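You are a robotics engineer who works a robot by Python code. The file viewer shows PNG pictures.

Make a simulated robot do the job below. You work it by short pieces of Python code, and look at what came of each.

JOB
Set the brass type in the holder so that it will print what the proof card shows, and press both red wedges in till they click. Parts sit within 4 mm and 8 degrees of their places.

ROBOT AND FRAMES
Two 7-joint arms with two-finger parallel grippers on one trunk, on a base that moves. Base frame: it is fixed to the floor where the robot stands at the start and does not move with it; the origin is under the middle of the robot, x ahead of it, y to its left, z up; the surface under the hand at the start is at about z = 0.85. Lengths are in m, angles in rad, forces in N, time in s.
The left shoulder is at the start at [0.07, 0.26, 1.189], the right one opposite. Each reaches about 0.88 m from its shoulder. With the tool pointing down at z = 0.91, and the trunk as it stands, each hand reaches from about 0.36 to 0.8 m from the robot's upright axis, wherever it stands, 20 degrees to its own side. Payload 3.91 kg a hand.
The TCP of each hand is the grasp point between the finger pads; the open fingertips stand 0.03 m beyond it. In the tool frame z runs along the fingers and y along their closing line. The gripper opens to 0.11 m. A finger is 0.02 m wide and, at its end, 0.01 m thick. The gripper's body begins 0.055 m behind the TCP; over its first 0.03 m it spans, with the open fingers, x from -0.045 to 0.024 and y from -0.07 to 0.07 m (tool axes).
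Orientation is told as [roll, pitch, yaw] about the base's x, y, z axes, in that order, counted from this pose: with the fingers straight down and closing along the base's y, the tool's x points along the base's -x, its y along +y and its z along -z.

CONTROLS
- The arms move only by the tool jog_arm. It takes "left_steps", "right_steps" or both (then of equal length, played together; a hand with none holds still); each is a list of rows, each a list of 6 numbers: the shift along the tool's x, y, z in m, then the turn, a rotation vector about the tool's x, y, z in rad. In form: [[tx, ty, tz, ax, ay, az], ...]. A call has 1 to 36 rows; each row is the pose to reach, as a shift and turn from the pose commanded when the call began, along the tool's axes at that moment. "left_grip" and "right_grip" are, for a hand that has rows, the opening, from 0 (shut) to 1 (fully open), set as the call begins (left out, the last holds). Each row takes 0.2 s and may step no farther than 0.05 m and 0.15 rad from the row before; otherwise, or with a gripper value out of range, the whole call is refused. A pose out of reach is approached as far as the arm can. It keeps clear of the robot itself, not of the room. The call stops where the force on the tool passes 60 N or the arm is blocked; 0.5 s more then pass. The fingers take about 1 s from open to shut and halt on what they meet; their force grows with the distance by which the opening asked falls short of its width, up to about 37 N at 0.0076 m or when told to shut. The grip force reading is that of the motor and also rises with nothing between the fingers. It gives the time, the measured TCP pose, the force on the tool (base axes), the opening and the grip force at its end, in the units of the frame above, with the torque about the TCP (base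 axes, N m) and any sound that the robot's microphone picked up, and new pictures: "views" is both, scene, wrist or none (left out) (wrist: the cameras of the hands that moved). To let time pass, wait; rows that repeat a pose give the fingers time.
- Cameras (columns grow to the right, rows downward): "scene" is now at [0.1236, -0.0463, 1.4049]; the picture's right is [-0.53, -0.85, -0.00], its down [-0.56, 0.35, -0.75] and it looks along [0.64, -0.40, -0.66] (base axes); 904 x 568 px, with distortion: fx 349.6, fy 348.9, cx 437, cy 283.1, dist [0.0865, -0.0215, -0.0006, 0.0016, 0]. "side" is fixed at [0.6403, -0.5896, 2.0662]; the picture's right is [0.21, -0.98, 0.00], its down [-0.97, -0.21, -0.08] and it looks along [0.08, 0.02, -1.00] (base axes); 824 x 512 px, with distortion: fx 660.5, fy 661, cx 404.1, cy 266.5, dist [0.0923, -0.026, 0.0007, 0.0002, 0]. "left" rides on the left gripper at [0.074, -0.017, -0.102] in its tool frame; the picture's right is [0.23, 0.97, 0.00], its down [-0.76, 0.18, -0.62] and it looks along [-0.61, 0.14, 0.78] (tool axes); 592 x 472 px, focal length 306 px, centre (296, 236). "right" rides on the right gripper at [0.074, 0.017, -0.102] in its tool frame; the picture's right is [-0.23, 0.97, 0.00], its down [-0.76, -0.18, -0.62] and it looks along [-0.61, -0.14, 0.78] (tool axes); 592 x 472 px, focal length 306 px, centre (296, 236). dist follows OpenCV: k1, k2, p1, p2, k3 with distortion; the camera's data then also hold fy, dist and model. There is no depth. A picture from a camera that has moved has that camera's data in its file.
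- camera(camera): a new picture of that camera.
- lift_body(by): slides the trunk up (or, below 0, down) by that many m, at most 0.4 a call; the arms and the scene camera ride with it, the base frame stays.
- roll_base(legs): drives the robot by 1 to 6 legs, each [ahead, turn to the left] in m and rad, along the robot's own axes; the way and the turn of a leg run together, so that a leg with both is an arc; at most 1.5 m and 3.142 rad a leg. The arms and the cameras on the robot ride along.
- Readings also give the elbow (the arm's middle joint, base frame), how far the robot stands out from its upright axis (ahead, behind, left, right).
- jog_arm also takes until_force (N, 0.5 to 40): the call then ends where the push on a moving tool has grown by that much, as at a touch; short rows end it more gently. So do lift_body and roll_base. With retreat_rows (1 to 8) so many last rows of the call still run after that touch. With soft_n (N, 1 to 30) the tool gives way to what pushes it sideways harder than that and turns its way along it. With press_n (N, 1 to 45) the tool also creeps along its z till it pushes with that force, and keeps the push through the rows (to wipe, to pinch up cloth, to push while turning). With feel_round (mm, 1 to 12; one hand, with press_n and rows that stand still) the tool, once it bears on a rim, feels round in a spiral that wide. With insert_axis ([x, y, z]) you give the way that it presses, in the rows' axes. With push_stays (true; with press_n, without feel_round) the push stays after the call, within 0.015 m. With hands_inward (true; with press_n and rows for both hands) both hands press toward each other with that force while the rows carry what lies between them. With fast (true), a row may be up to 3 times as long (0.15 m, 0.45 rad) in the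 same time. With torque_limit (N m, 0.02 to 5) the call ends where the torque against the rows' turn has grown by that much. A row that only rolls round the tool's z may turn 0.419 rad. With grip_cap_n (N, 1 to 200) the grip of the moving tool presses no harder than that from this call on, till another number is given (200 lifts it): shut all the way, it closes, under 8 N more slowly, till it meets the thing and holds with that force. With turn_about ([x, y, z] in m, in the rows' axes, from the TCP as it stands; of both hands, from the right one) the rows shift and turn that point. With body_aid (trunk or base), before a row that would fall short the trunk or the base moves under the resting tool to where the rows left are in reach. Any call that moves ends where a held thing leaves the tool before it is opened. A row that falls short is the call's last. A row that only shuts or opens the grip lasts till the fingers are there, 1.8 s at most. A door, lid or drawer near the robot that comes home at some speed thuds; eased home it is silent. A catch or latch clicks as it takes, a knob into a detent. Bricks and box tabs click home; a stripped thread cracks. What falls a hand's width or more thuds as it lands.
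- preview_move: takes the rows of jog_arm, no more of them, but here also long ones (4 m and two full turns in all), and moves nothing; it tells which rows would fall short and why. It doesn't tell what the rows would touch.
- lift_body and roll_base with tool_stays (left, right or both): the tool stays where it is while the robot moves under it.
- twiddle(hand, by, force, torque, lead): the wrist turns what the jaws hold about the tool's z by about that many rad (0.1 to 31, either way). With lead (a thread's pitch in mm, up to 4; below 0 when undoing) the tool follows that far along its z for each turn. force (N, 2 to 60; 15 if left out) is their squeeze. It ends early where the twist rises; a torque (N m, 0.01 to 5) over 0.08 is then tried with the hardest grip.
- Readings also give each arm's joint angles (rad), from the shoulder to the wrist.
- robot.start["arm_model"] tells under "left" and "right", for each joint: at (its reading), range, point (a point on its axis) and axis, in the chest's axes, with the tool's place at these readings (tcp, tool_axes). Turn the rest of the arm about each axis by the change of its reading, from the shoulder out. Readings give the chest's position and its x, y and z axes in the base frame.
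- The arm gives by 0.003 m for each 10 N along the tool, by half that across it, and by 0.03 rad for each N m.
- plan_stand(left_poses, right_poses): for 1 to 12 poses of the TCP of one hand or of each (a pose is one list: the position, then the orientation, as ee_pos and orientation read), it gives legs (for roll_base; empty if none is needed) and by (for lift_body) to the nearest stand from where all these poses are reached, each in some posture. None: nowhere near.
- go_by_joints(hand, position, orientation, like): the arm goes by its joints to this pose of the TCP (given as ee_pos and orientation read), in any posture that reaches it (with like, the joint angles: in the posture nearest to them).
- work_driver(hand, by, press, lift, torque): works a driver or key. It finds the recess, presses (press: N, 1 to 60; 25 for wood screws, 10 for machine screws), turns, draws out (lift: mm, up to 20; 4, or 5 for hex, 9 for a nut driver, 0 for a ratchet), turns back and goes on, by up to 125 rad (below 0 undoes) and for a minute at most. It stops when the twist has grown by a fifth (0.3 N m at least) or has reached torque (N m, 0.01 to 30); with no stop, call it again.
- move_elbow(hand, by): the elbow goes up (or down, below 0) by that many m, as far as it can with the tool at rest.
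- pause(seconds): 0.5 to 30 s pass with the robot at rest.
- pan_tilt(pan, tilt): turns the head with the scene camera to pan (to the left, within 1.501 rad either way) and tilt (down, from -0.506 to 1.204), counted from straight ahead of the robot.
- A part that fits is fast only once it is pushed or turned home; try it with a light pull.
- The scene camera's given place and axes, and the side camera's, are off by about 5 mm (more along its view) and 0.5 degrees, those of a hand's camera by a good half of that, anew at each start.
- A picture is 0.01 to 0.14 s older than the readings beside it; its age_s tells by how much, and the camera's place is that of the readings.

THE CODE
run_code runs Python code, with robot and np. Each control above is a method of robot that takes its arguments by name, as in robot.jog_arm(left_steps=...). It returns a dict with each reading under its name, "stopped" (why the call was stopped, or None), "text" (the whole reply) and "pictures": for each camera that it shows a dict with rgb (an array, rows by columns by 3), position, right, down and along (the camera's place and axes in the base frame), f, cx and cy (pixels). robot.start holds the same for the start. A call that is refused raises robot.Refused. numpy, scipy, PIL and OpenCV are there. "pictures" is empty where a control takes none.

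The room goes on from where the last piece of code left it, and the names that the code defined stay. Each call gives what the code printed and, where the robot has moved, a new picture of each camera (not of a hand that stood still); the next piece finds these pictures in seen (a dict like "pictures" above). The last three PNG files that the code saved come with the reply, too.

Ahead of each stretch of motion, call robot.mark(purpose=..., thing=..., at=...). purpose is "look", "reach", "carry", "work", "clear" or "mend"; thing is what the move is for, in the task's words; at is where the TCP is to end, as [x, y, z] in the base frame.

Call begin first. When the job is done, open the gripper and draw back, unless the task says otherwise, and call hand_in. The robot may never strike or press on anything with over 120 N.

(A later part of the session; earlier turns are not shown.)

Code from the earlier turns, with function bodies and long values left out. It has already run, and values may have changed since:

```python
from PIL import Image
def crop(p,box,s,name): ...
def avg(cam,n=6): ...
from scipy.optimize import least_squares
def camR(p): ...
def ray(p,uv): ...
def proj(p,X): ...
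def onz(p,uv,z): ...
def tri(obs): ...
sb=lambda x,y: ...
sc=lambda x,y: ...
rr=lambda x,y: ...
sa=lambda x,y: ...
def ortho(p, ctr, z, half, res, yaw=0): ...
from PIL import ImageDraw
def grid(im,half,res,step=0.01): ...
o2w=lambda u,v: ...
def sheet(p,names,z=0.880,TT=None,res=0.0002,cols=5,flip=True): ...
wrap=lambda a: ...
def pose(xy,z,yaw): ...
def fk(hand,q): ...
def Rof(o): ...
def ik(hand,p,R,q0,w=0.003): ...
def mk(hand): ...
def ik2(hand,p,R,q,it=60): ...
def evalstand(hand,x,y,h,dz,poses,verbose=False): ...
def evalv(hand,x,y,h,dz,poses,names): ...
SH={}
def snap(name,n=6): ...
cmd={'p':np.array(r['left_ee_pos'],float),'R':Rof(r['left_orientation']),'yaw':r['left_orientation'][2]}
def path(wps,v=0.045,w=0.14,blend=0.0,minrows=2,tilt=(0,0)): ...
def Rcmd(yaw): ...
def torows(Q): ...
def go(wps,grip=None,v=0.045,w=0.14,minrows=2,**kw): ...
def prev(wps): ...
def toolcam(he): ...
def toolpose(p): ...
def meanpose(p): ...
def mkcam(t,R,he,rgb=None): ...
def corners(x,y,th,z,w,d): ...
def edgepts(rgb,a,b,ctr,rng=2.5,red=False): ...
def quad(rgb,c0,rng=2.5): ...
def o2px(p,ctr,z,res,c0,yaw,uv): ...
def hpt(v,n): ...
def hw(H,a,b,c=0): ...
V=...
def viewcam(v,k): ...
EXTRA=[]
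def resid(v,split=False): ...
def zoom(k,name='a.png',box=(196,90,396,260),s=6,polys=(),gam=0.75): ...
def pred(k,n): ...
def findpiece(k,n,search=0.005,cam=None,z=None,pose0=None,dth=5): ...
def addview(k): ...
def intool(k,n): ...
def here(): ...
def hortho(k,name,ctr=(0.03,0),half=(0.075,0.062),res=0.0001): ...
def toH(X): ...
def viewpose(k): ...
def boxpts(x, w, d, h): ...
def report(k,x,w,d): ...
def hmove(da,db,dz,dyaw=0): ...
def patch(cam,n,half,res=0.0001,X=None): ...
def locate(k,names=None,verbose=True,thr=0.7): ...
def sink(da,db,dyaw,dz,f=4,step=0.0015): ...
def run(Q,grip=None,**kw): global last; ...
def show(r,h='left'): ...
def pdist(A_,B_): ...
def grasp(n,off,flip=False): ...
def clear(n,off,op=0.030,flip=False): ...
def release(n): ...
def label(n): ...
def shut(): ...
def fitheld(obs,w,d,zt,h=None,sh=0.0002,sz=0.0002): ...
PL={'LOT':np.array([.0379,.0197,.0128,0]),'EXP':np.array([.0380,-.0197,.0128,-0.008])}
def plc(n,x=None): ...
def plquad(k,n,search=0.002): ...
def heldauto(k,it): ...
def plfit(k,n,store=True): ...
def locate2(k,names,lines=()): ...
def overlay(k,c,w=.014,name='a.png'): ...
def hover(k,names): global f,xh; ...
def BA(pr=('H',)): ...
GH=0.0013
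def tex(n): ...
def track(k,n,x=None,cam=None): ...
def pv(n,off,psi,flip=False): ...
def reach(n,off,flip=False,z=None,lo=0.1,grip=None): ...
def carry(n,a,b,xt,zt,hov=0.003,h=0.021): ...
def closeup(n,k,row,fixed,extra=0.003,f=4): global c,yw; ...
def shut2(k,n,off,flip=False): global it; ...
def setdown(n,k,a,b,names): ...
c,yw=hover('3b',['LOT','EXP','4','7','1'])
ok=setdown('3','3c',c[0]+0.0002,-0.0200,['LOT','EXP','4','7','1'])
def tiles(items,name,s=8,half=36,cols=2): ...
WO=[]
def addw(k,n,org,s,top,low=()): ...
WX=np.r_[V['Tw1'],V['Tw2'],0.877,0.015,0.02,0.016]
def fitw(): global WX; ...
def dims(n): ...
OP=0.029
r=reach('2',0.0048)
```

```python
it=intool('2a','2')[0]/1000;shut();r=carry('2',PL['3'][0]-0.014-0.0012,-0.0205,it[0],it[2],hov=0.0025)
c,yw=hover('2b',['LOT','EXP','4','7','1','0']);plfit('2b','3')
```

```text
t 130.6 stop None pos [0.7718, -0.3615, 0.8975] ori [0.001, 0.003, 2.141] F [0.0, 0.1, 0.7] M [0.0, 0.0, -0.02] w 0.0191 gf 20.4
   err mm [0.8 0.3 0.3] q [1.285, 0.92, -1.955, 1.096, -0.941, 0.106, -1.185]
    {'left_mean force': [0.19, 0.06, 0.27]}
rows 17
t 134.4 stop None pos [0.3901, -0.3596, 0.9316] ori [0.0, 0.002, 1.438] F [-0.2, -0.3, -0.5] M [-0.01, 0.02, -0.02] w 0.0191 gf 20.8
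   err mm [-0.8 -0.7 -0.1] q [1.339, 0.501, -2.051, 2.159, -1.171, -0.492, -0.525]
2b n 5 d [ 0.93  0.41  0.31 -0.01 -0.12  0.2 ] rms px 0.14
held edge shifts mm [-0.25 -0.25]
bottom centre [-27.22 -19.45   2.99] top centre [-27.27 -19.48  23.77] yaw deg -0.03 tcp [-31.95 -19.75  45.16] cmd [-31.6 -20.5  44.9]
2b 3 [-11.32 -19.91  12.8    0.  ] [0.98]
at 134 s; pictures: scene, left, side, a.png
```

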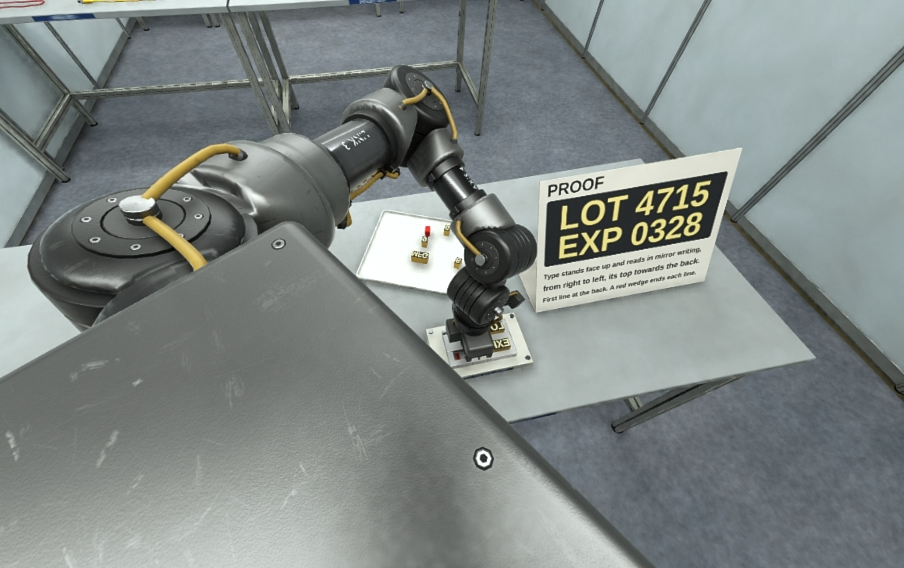

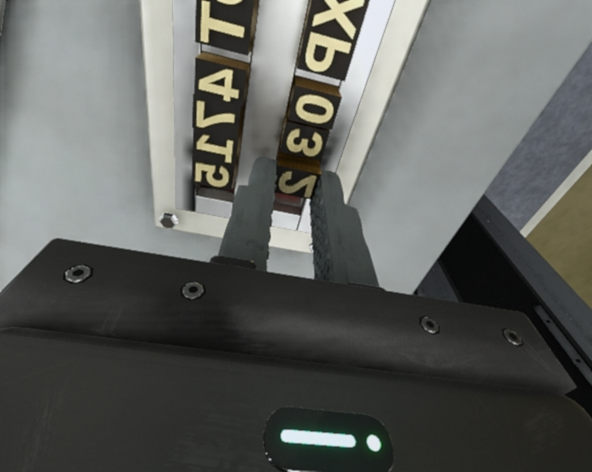

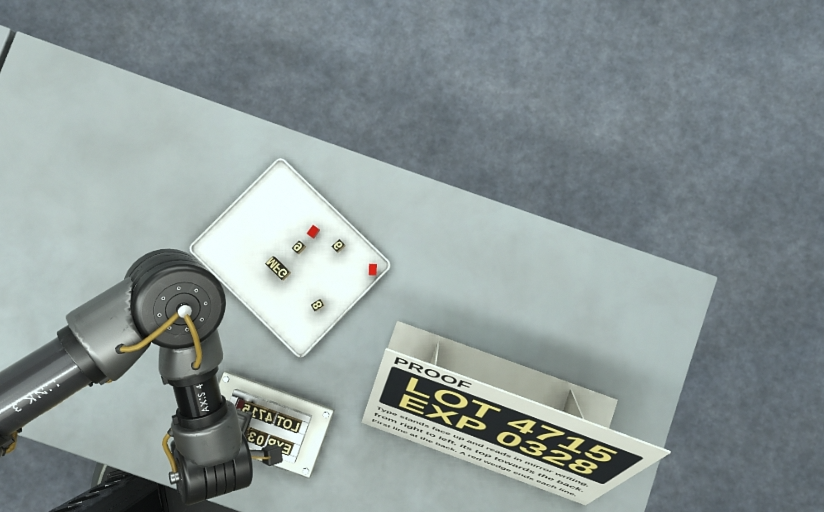

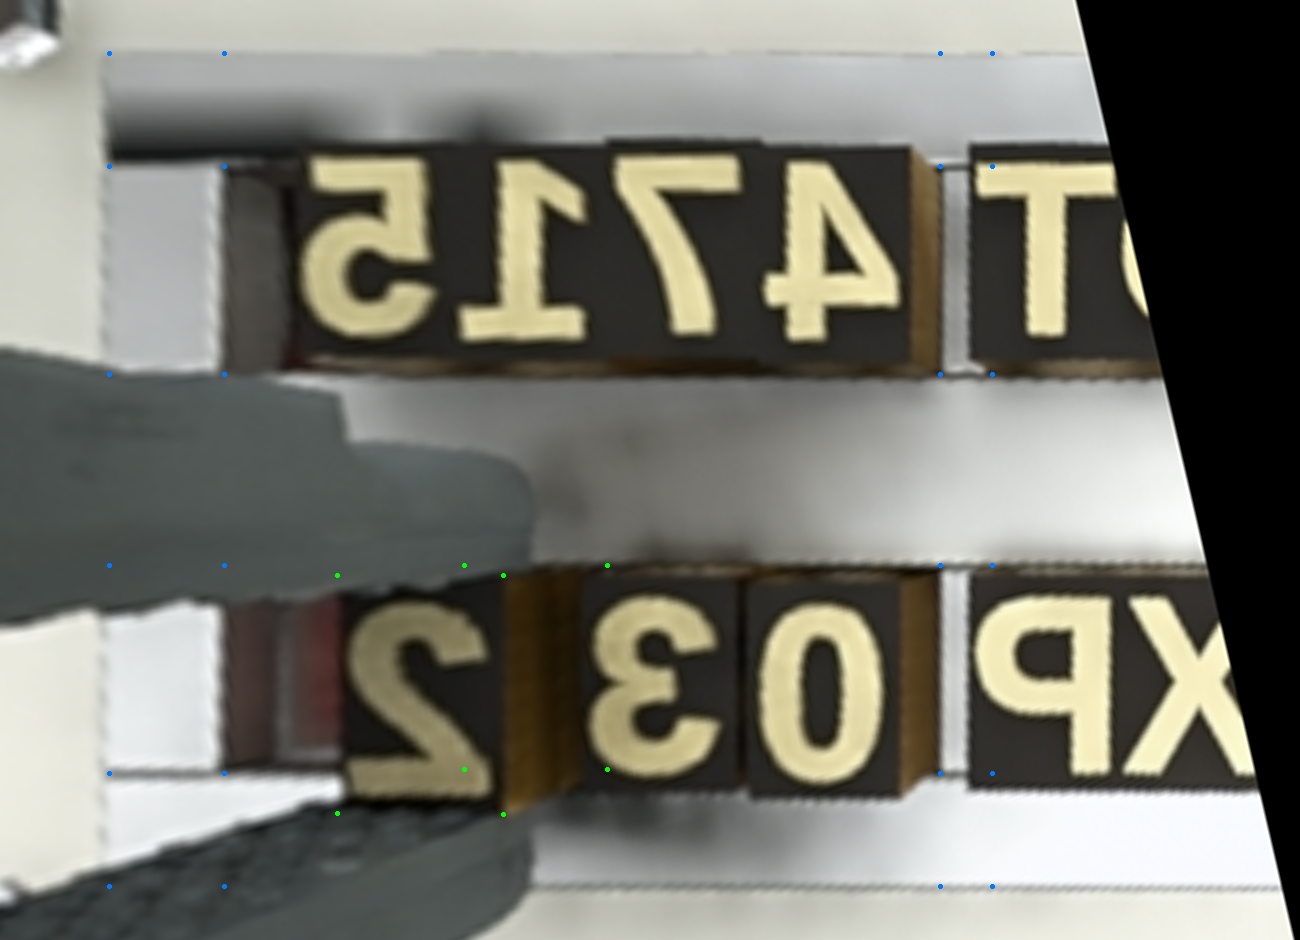

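```python
ok=setdown('2','2c',PL['3'][0]-0.0149,-0.02005,['LOT','EXP','4','7','1','0']);assert ok
r=release('brass type 2');assert r['left_grip_width']>0.026
r=reach('8',0.0044,flip=True);p=snap('8a');addview('8a');BA();print(intool('8a','8'))
im=np.hstack([ortho(viewcam(V,k),V['T8'][:2],V['td'][0]+GH,(0.012,0.014),5e-5,V['T8'][2]+np.pi) for k in ['8a','1a']]);Image.fromarray(im).save('b.png')
```

```text
t 137.0 stop stopped in row 10 (left hand): the force on the tool changed by as much as was asked; the commanded pose now l pos [0.3927, -0.36, 0.9222] ori [0.0, 0.002, 1.438] F [0.4, 0.4, 0.7] M [0.01, -0.01, -0.01] w 0.0191 gf 20.6
   err mm [ 2.5 -0.2  0. ] q [1.314, 0.497, -2.053, 2.128, -1.157, -0.506, -0.553]
2c n 6 d [-1.06 -0.11 -0.62 -0.1   0.06  0.26] rms px 0.23
bottom centre [-26.04 -20.3   -7.26] top centre [-26.09 -20.32  13.53] yaw deg 0.01 tcp [-30.78 -20.6   34.91] cmd [-30.6  -21.1   35.37]
t 137.6 stop None pos [0.3926, -0.3603, 0.9221] ori [0.0, 0.002, 1.438] F [0.2, -0.2, -0.2] M [0.02, 0.03, 0.01] w 0.0289 gf 0.0
   err mm [ 2.4 -0.5  1. ] q [1.314, 0.496, -2.053, 2.126, -1.155, -0.506, -0.555]
    {'left_mean force': [-0.07, 0.27, 0.1]}
rows 24
t 142.8 stop None pos [0.6285, -0.4399, 0.8979] ori [0.001, 0.004, -2.378] F [-1.1, 0.1, -0.3] M [-0.04, 0.01, -0.01] w 0.0289 gf 0.0
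   err mm [ 0.2 -1.1  0.7] q [1.26, 0.759, -1.836, 1.382, -1.061, -0.138, 0.949]
8a 8 [23, 21, 23, 41] 52 0.6 True
H [ 0.4071 -0.3929  0.8869 -0.1307]
{'he': 0.62, 'fgp': 0.26, 'fing': 0.46, 'view': 0.42, 'ob': 0.34, 'bot': 0.76, 'cen': 0.73, 'pt': 0.49, 'side': 0.52, 'x0': 0.5, 'x1': 0.19, 'x2': 0.05}
(array([ 4.67, -1.01, 21.63]), np.float64(-179.71))
at 143 s; pictures: scene, left, side, b.png
```

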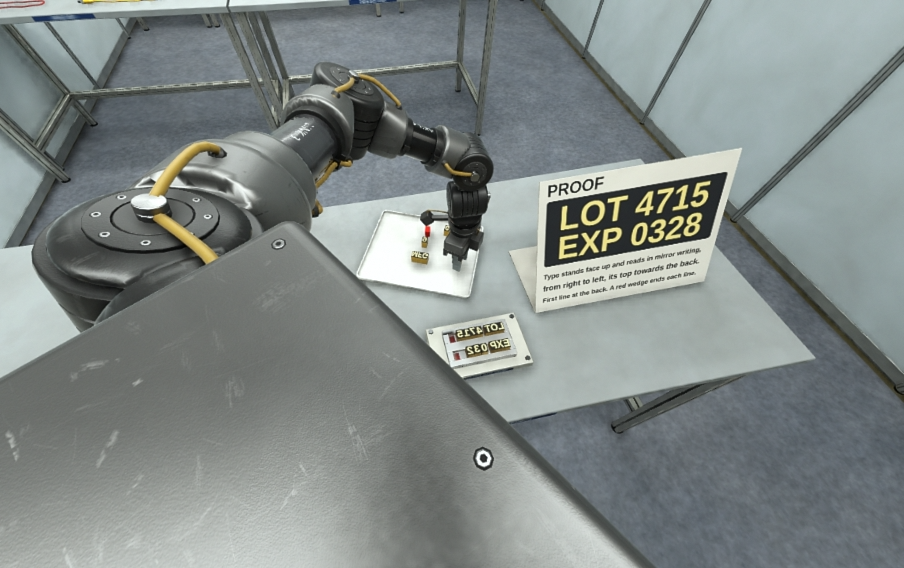

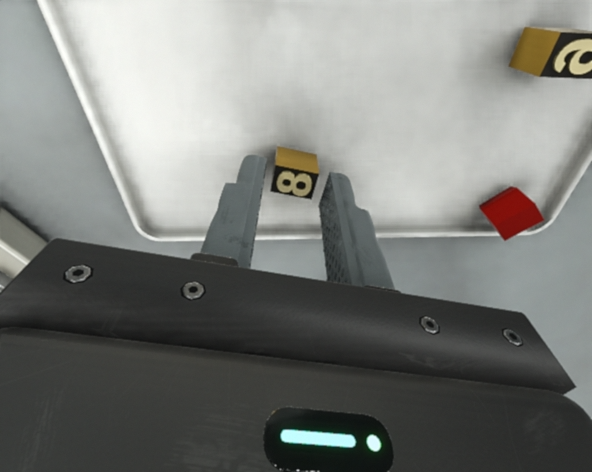

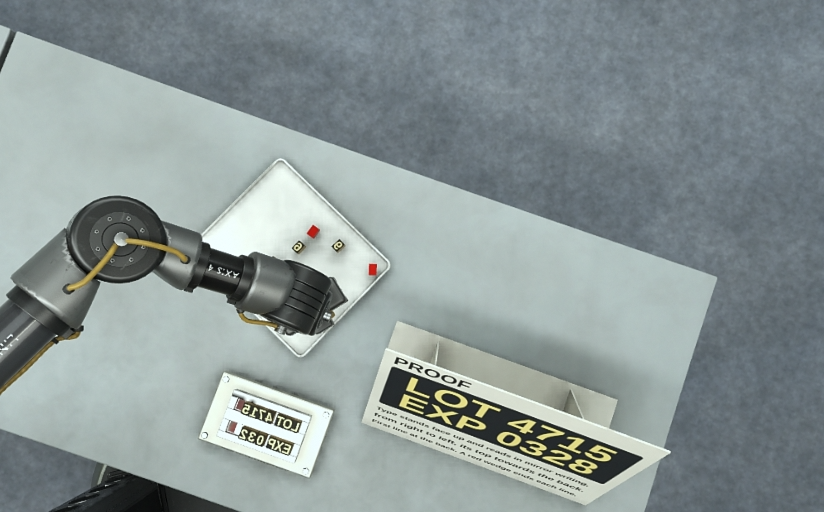

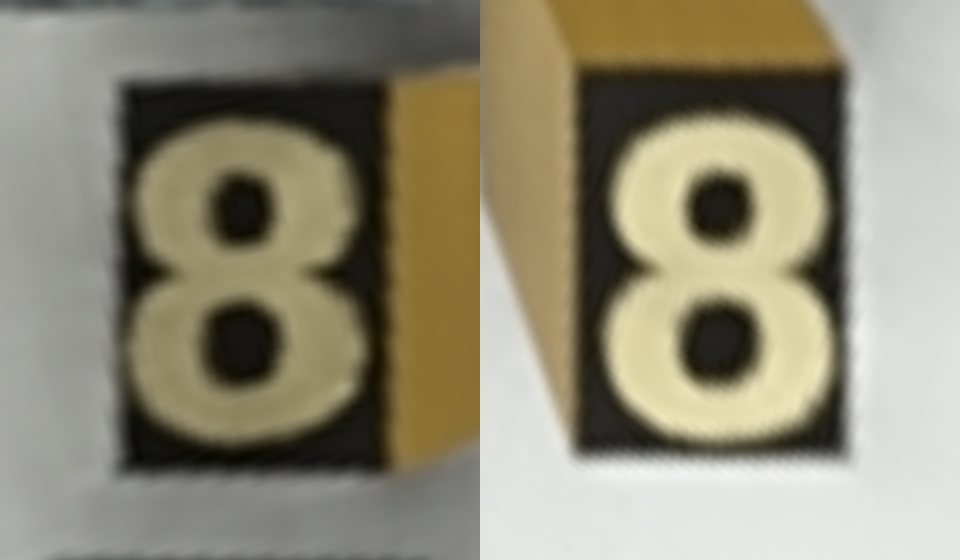

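```python
it=intool('8a','8')[0]/1000;shut();r=carry('8',PL['2'][0]-0.014-0.0014,-0.0206,it[0],it[2],hov=0.0025)
c,yw=hover('8b',['LOT','EXP','4','7','1','0','3']);plfit('8b','2')
```

```text
t 143.7 stop None pos [0.6288, -0.44, 0.898] ori [0.004, -0.002, -2.38] F [0.9, -0.4, 0.1] M [0.03, -0.05, 0.0] w 0.0189 gf 21.4
   err mm [ 0.5 -1.2  0.8] q [1.258, 0.764, -1.833, 1.386, -1.054, -0.14, 0.946]
    {'left_mean force': [-0.08, 0.09, -0.08]}
rows 24
t 148.9 stop None pos [0.3941, -0.3446, 0.9332] ori [-0.002, 0.002, 1.443] F [0.1, -0.5, 0.4] M [0.0, -0.01, 0.0] w 0.0189 gf 20.9
   err mm [ 1.4 -0.1  1.2] q [1.306, 0.532, -2.021, 2.201, -1.213, -0.527, -0.508]
8b n 5 d [-0.32  0.94 -0.16  0.02  0.03  0.32] rms px 0.11
held edge shifts mm [-0.75 -0.65]
bottom centre [-42.76 -19.55   2.87] top centre [-42.82 -19.59  23.66] yaw deg 0.25 tcp [-46.85 -19.89  45.27] cmd [-46.11 -20.6   45.13]
8b 2 [-26.14 -20.6   12.8    0.  ] [0.99]
at 149 s; pictures: scene, left, side, a.png
```

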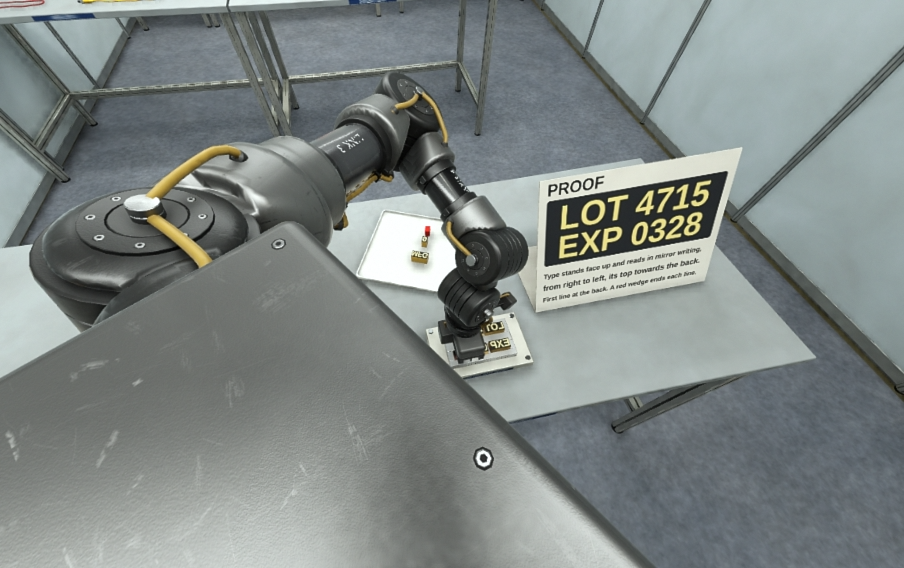

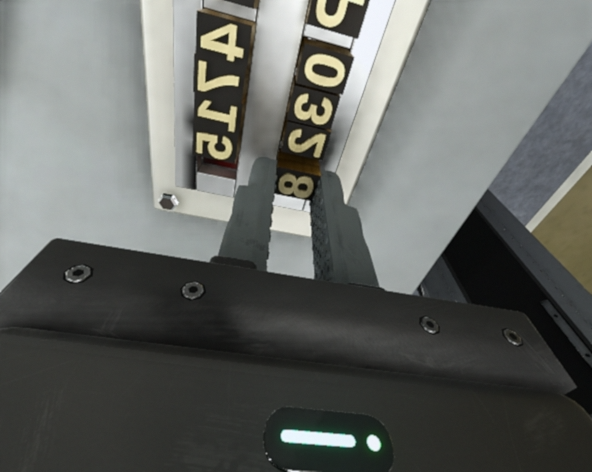

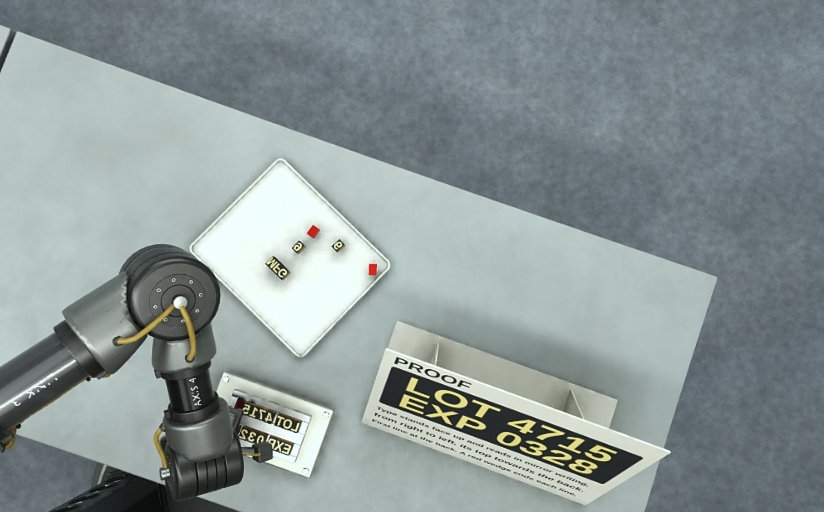

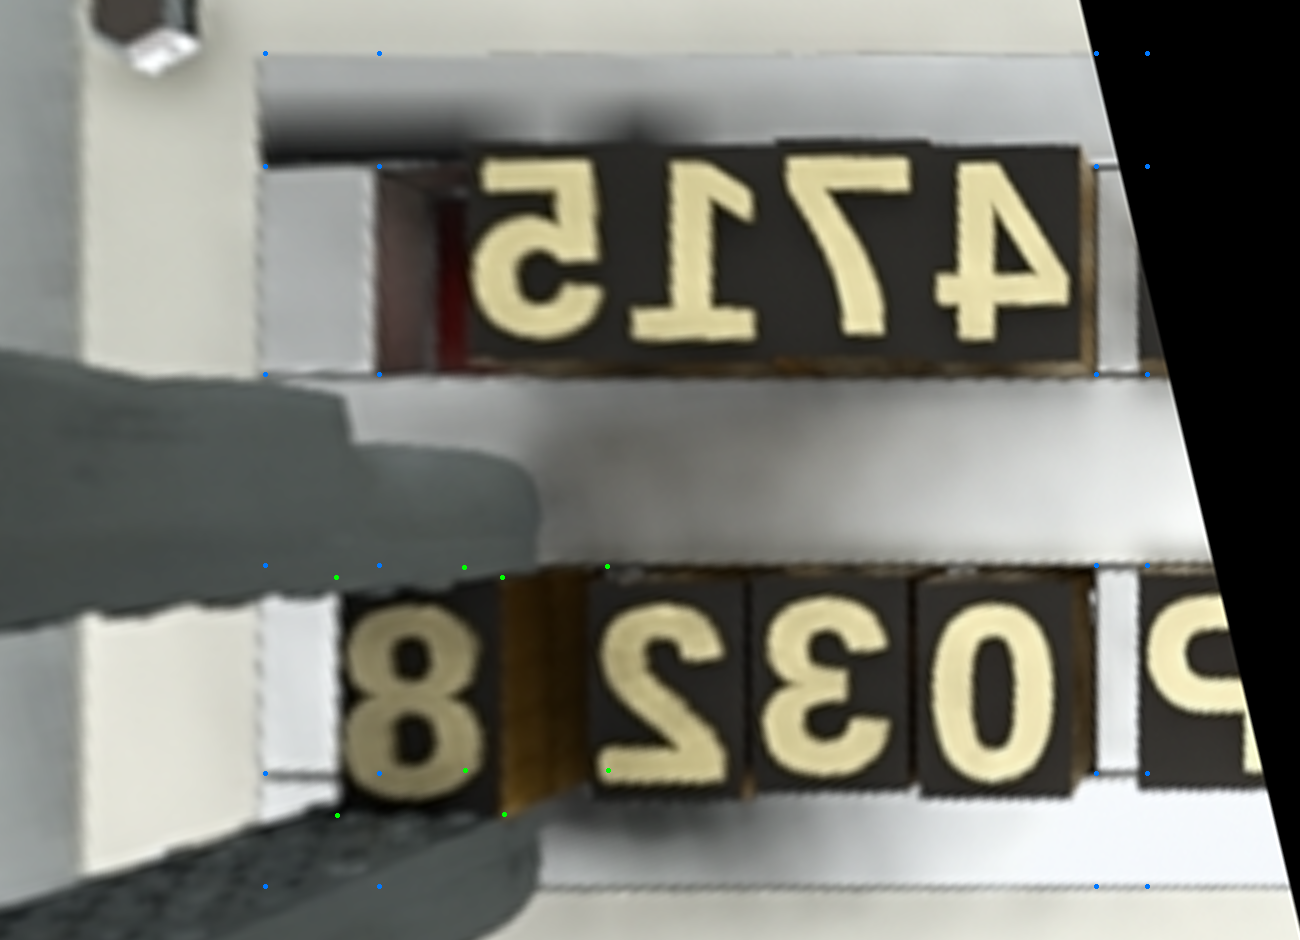

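```python
plfit('8b','5')
ok=setdown('8','8c',PL['2'][0]-0.0153,-0.01995,['4','7','1','5','0','3']);assert ok
closeup('8','8d',['0','3','2','8'],['EXP','4','7','1','5'],extra=0.0035)
```

```text
8b 5 [-37.2   19.76  12.8    0.  ] [0.99]
t 151.7 stop stopped in row 10 (left hand): the force on the tool changed by as much as was asked; the commanded pose now l pos [0.3926, -0.3455, 0.9219] ori [-0.002, 0.002, 1.443] F [0.3, 0.7, 0.4] M [-0.04, 0.05, -0.02] w 0.0189 gf 21.3
   err mm [0.5 0.3 0. ] q [1.293, 0.524, -2.044, 2.166, -1.176, -0.539, -0.539]
8c n 6 d [-0.07  0.35 -0.95 -0.03  0.06  0.73] rms px 0.13
bottom centre [-41.05 -20.38  -8.08] top centre [-41.11 -20.43  12.71] yaw deg 0.22 tcp [-45.14 -20.74  34.33] cmd [-44.79 -21.    35.03]
t 154.1 stop stopped in row 9 (left hand): the force on the tool changed by as much as was asked; the commanded pose now li pos [0.3924, -0.3497, 0.9206] ori [-0.002, -0.002, 1.442] F [-1.0, 1.0, 0.3] M [0.02, -0.01, 0.01] w 0.0189 gf 21.2
   err mm [ 0.8 -0.1  0. ] q [1.295, 0.515, -2.04, 2.152, -1.18, -0.525, -0.543]
8d n 4 d [-0.26  0.02 -0.2  -0.05  0.03  0.42] rms px 0.13
bottom centre [-37.38 -20.32  -8.27] top centre [-37.36 -20.36  12.52] yaw deg 0.1 tcp [-41.31 -20.66  34.15] cmd [-40.93 -21.    33.73]
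8d 0 [  4.7  -20.45  12.8    0.  ] [0.98]
8d 3 [ -9.3  -19.81  12.8    0.  ] [0.99]
8d 2 [-23.2 -20.5  12.8   0. ] [0.98]
8d 8 [-37.2  -20.68  12.8    0.  ] [0.96]
at 154 s; pictures: scene, left, side, a.png
```

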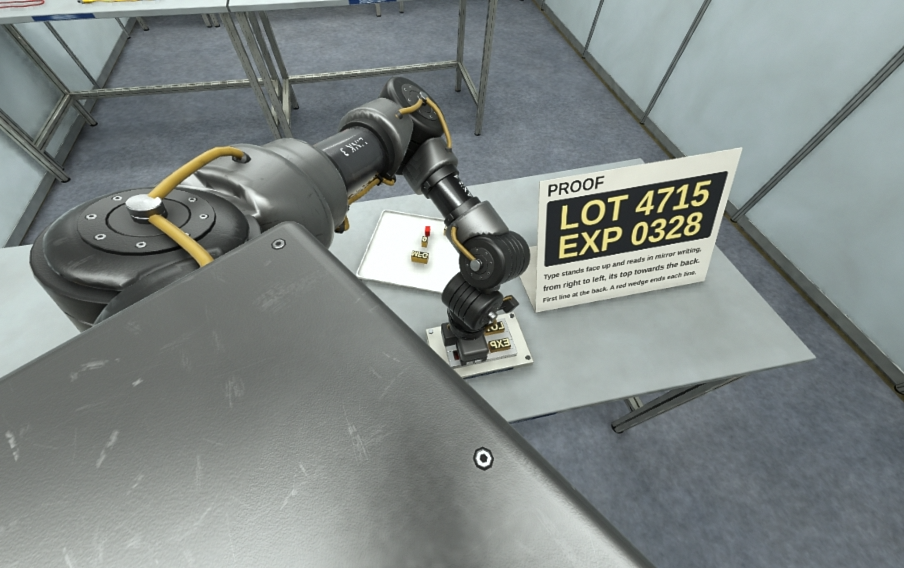

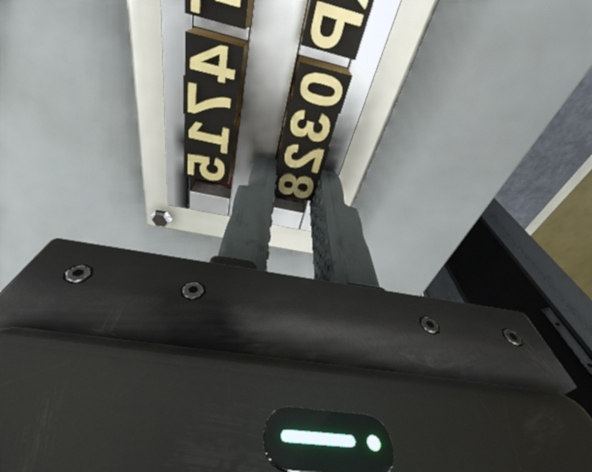

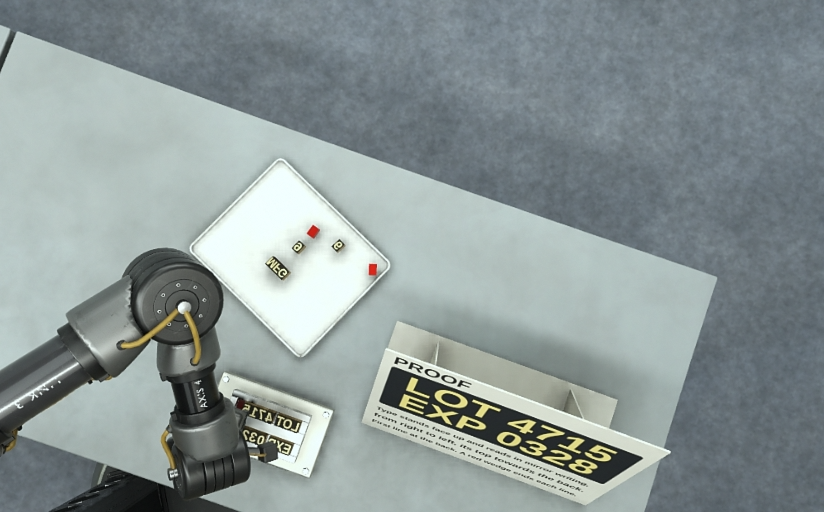

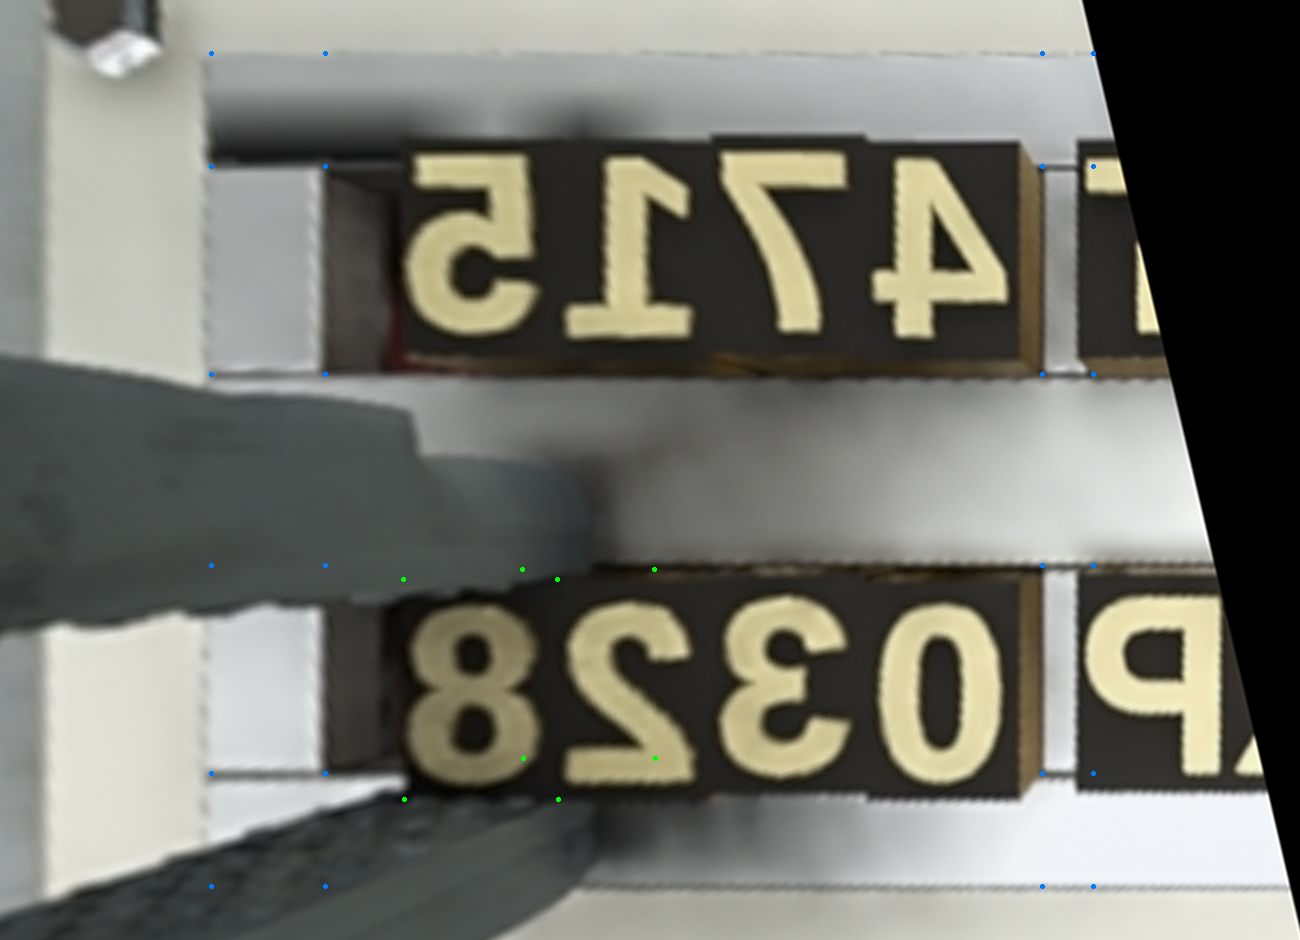

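```python
tiles([(SH['2a'],(370,148)),(SH['8a'],(512,212)),(SH['0a'],(518,298)),(SH['s0'],(492,208))],'a.png')
for n in('w1','w2'):
    for op in(.026,.029):print(n,op,clear(n,0.004,op=op),clear(n,.004,op=op,flip=True))
pv('w2',.004,V['Tw2'][2]+np.pi/2)
print(viewpose('8d')[0]-cmd['p'])
```

```text
w1 0.026 [(3.7, 'a'), (38.2, 'b')] [(4.2, 'a'), (30.6, 'b')]
w1 0.029 [(2.2, 'a'), (38.7, 'b')] [(2.7, 'a'), (31.1, 'b')]
w2 0.026 [(42.0, 'b'), (66.4, 'b')] [(49.3, 'b'), (72.0, 'b')]
w2 0.029 [(41.3, 'b'), (67.5, 'b')] [(48.7, 'b'), (73.0, 'b')]
w2 100.4261559832946 every row is in reach
[0.0004 0.0003 0.0004]
at 154 s; pictures: scene, side, a.png
```

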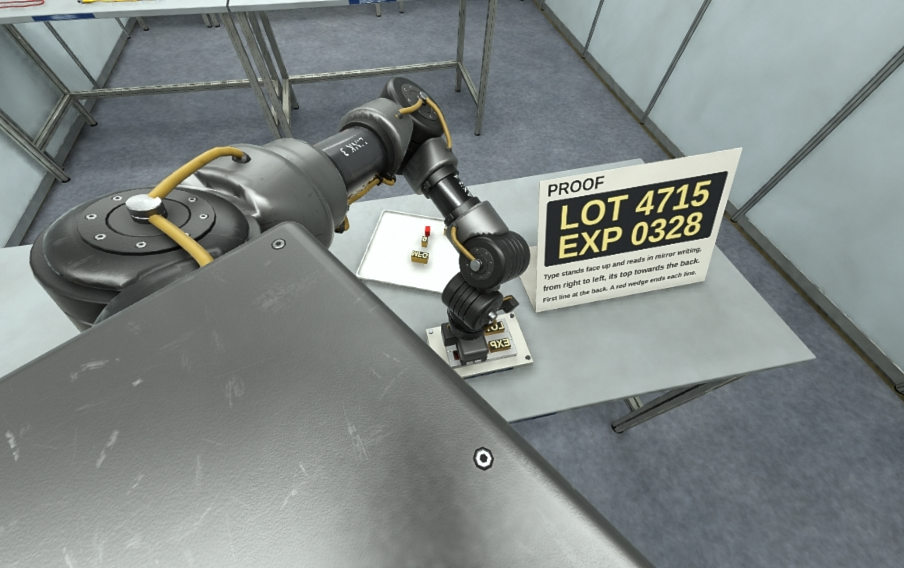

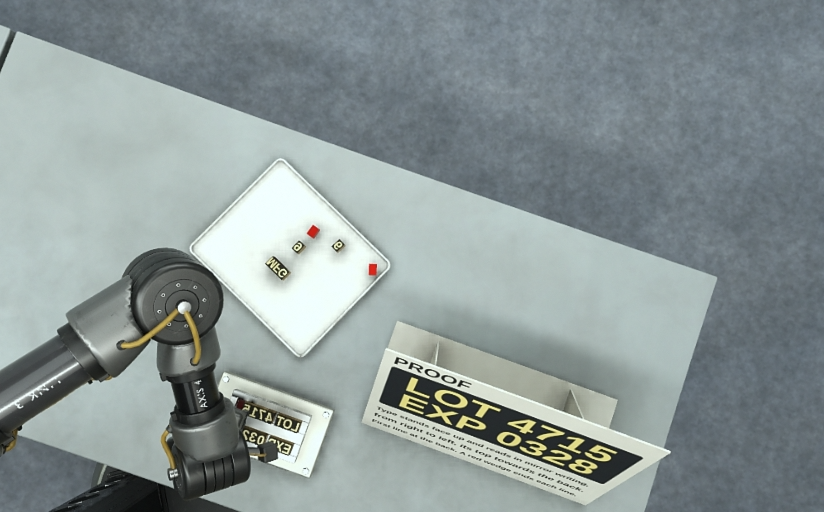

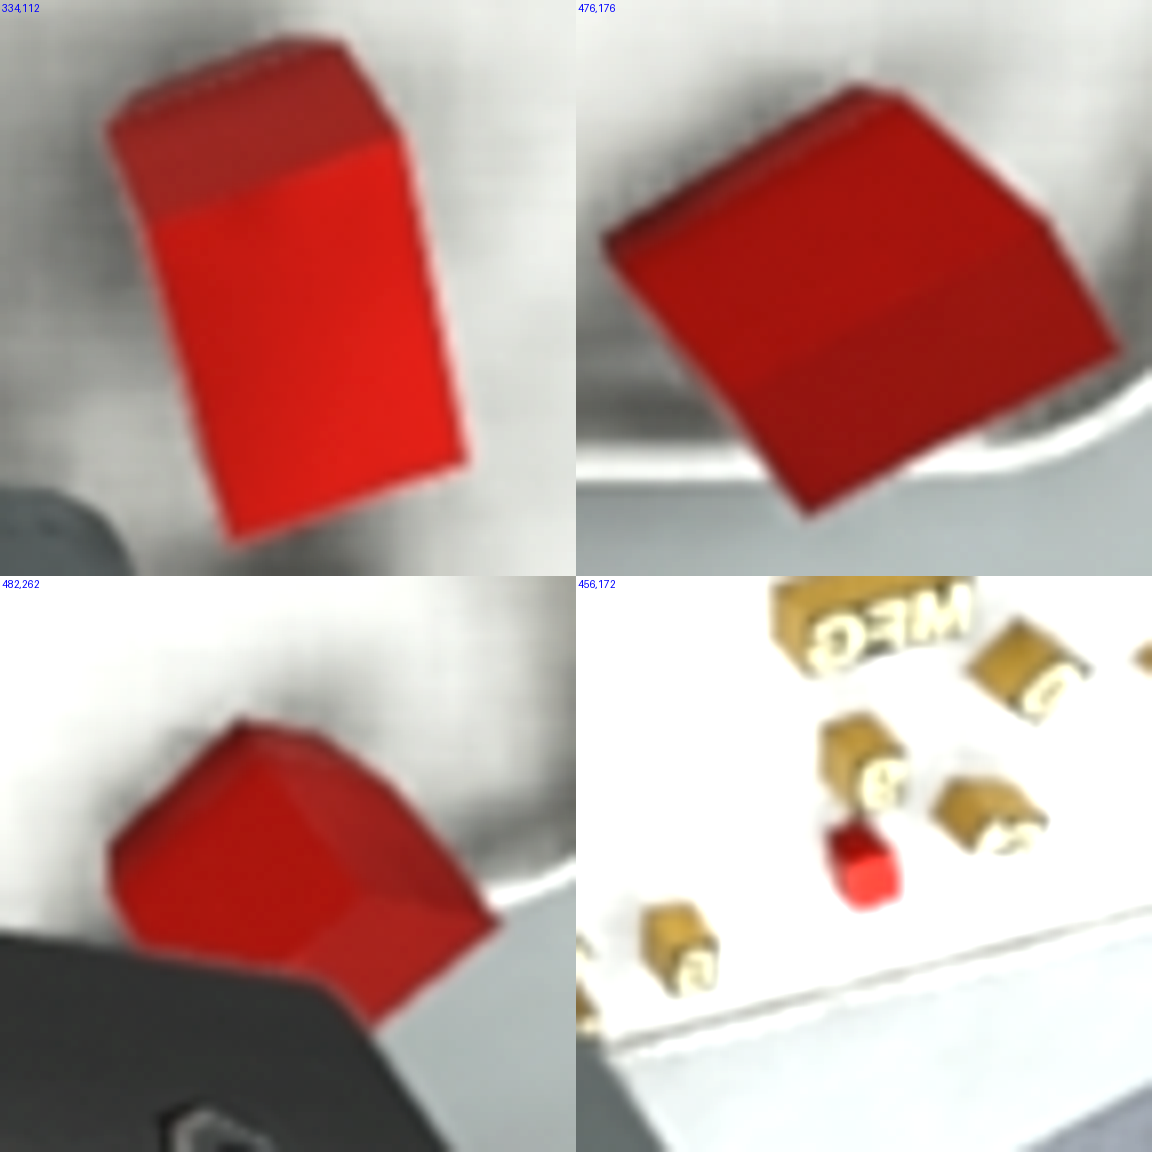

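```python
addw('2a','w1',(334,112),8,[(142,228),(402,131),(471,465),(232,546)],[(104,128),(344,41)])
addw('8a','w2',(476,176),8,[(477,221),(548,352),(230,521)],[(331,96),(30,259)])
fitw();BA()
OP=0.0265
r=release('brass type 8');assert r['left_grip_width']>0.024
r=reach('w1',0.004,z=0.913);p=snap('w1a');addview('w1a');
V.setdefault('vw1a',np.zeros(6))
zoom('w1a',polys=[proj(viewcam(V,'w1a'),corners(*WX[:3],WX[6],WX[7],WX[8]))],box=(220,100,420,240))
```

```text
[ 0.7599 -0.3985 -0.4015  0.7149 -0.5187  0.1807  0.8747  0.0139  0.0199  0.0154] rms 0.4283292263612883
H [ 0.4071 -0.3929  0.8869 -0.1306]
{'he': 0.62, 'fgp': 0.26, 'fing': 0.46, 'view': 0.42, 'ob': 0.34, 'bot': 0.76, 'cen': 0.73, 'pt': 0.49, 'side': 0.54, 'x0': 0.5, 'x1': 0.19, 'x2': 0.07}
t 154.8 stop None pos [0.3924, -0.3501, 0.9206] ori [-0.002, -0.002, 1.442] F [-0.7, -0.2, 0.2] M [0.03, -0.03, 0.04] w 0.0282 gf 0.0
   err mm [ 0.8 -0.5  0. ] q [1.295, 0.515, -2.039, 2.152, -1.178, -0.525, -0.543]
    {'left_mean force': [0.19, 0.18, 0.11]}
rows 14
t 158.1 stop None pos [0.7608, -0.3945, 0.9138] ori [0.003, -0.001, 1.168] F [0.2, 0.1, -0.1] M [-0.02, -0.03, 0.03] w 0.0282 gf 0.0
   err mm [-0.6  0.3  0.8] q [1.396, 0.843, -2.101, 1.096, -0.923, 0.178, -2.059]
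w1a b [38, 49, 35, 45] 60 0.3 True
at 158 s; pictures: scene, left, side, a.png
```

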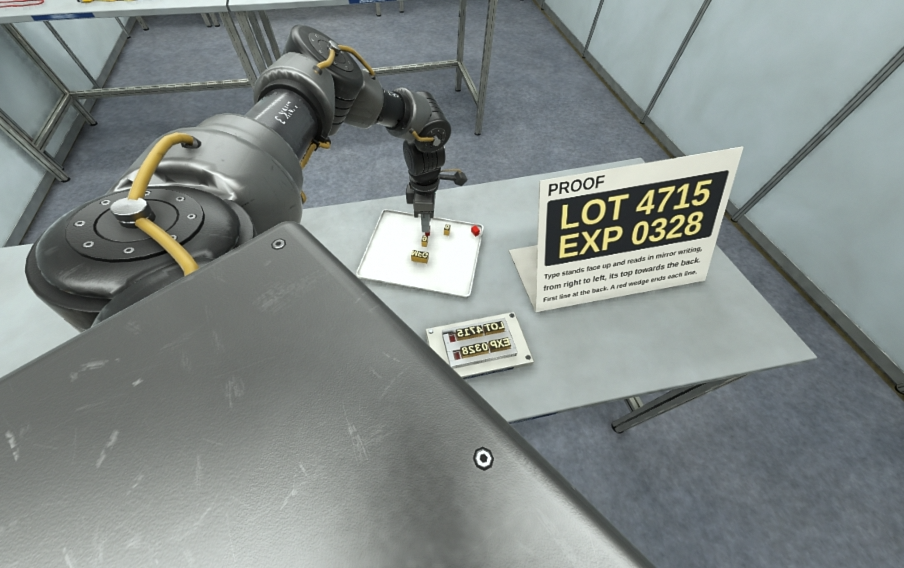

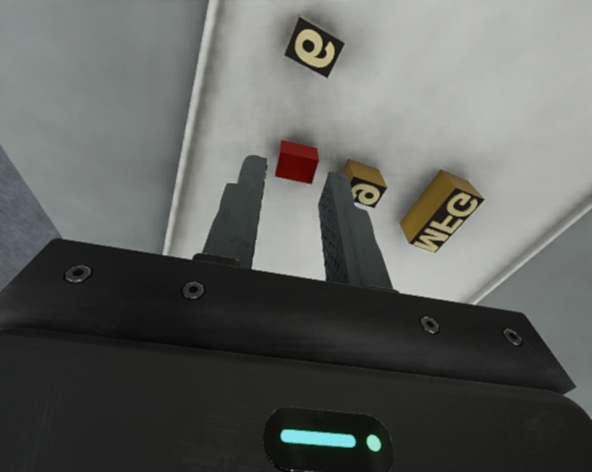

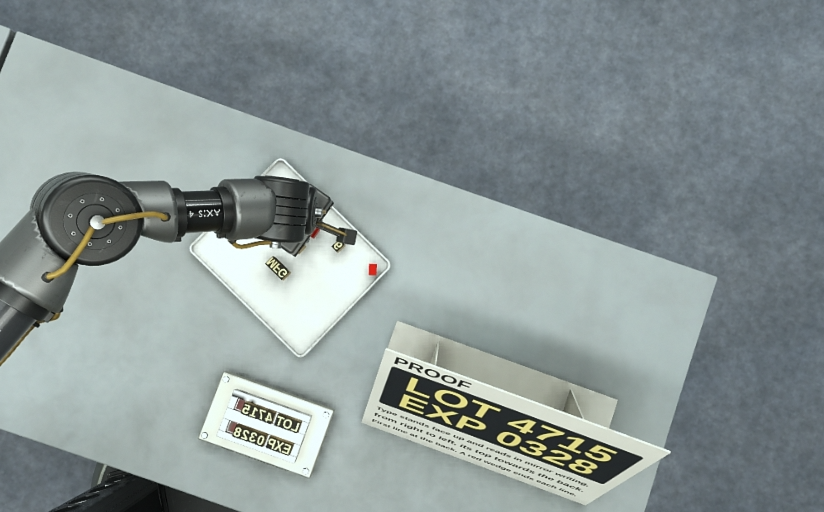

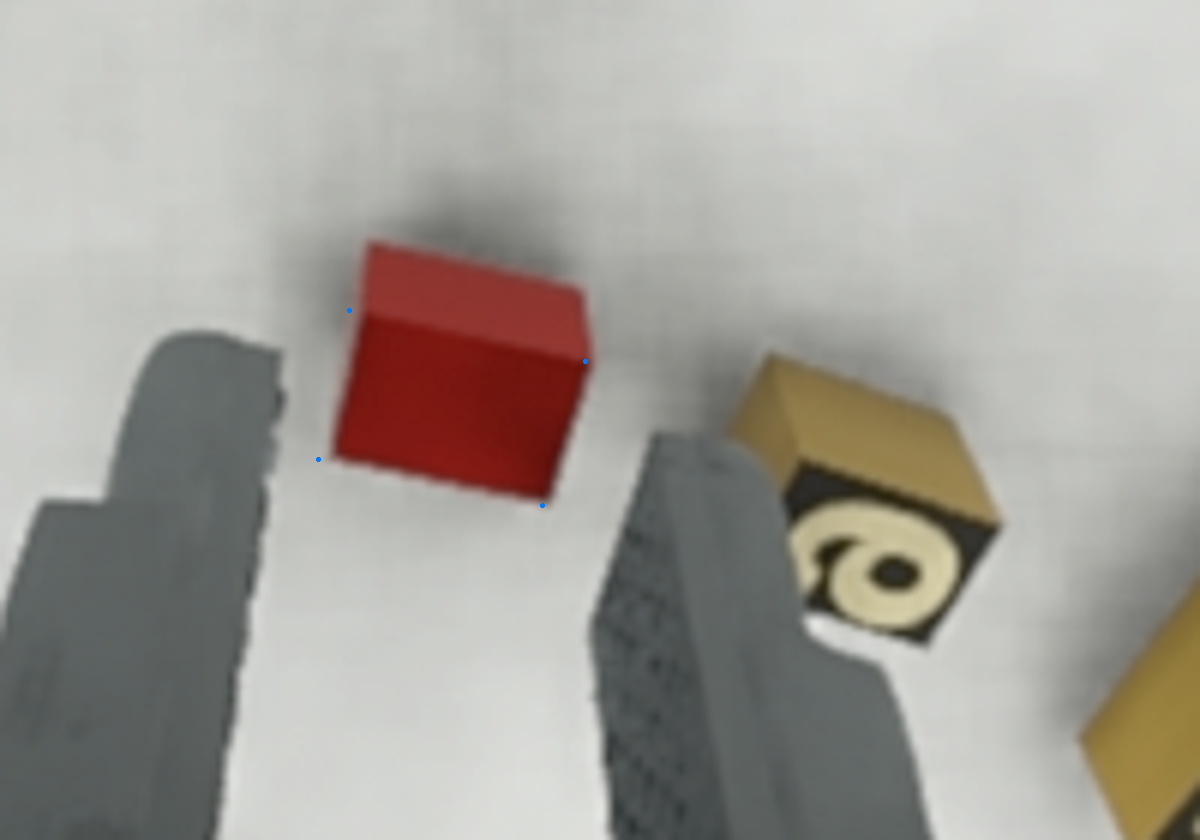

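```python
BA()
t_,R_=viewpose('w1a');cam=viewcam(V,'w1a')
W=(onz(cam,np.array([(362,311),(592,363),(551,502),(332,456)])/6+[220,100],WX[6])-t_)@R_;print(W*1000,W.mean(0)*1000)
Aa=(onz(cam,np.array([(805,460),(1003,523),(925,647)])/6+[220,100],V['td'][0])-t_)@R_;print(Aa*1000)
tc=toolcam(V['he']);d=ray(tc,np.array([(790,535),(800,600),(118,440)])/6+[220,100]);print('finger outer',(tc['position']+d*((0.009-tc['position'][0])/d[:,:1]))*1000)
m=W.mean(0)
if Aa[0,1]-m[1]>0.0265:
    tg=cmd['p']+cmd['R']@[m[0]-0.004,m[1]-0.0004,m[2]-0.0222]
    robot.mark(purpose='reach',thing='red wedge',at=[float(x) for x in tg])
    r=run([[*tg[:2],tg[2]+dz,cmd['yaw']] for dz in (0.013,0.008,0.003,0)],until_force=4)
    p=snap('w1b');zoom('w1b',box=(220,100,420,240))
```

```text
H [ 0.4071 -0.3929  0.8869 -0.1306]
{'he': 0.62, 'fgp': 0.25, 'fing': 0.45, 'view': 0.42, 'ob': 0.34, 'bot': 0.76, 'cen': 0.74, 'pt': 0.49, 'side': 0.54, 'x0': 0.5, 'x1': 0.2, 'x2': 0.07}
[[10.4723 -9.2781 38.799 ]
 [10.3001 10.1892 38.8523]
 [-3.0618 10.2449 38.8543]
 [-2.957  -9.2266 38.8011]] [ 3.6884  0.4823 38.8267]
[[ 6.2329 30.1842 37.9584]
 [ 4.3074 49.2254 38.0107]
 [-9.4367 47.5504 38.0081]]
finger outer [[  9.      24.9309  18.7667]
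 [  9.      24.2606   9.3447]
 [  9.     -25.2236  12.3382]]
t 159.3 stop None pos [0.7624, -0.396, 0.8972] ori [0.001, -0.003, 1.17] F [-0.3, -1.3, 0.0] M [0.0, -0.03, 0.01] w 0.0282 gf 0.0
   err mm [ 0.9 -1.5  0.8] q [1.354, 0.819, -2.101, 1.045, -0.89, 0.19, -2.068]
at 159 s; pictures: scene, left, side, a.png
```

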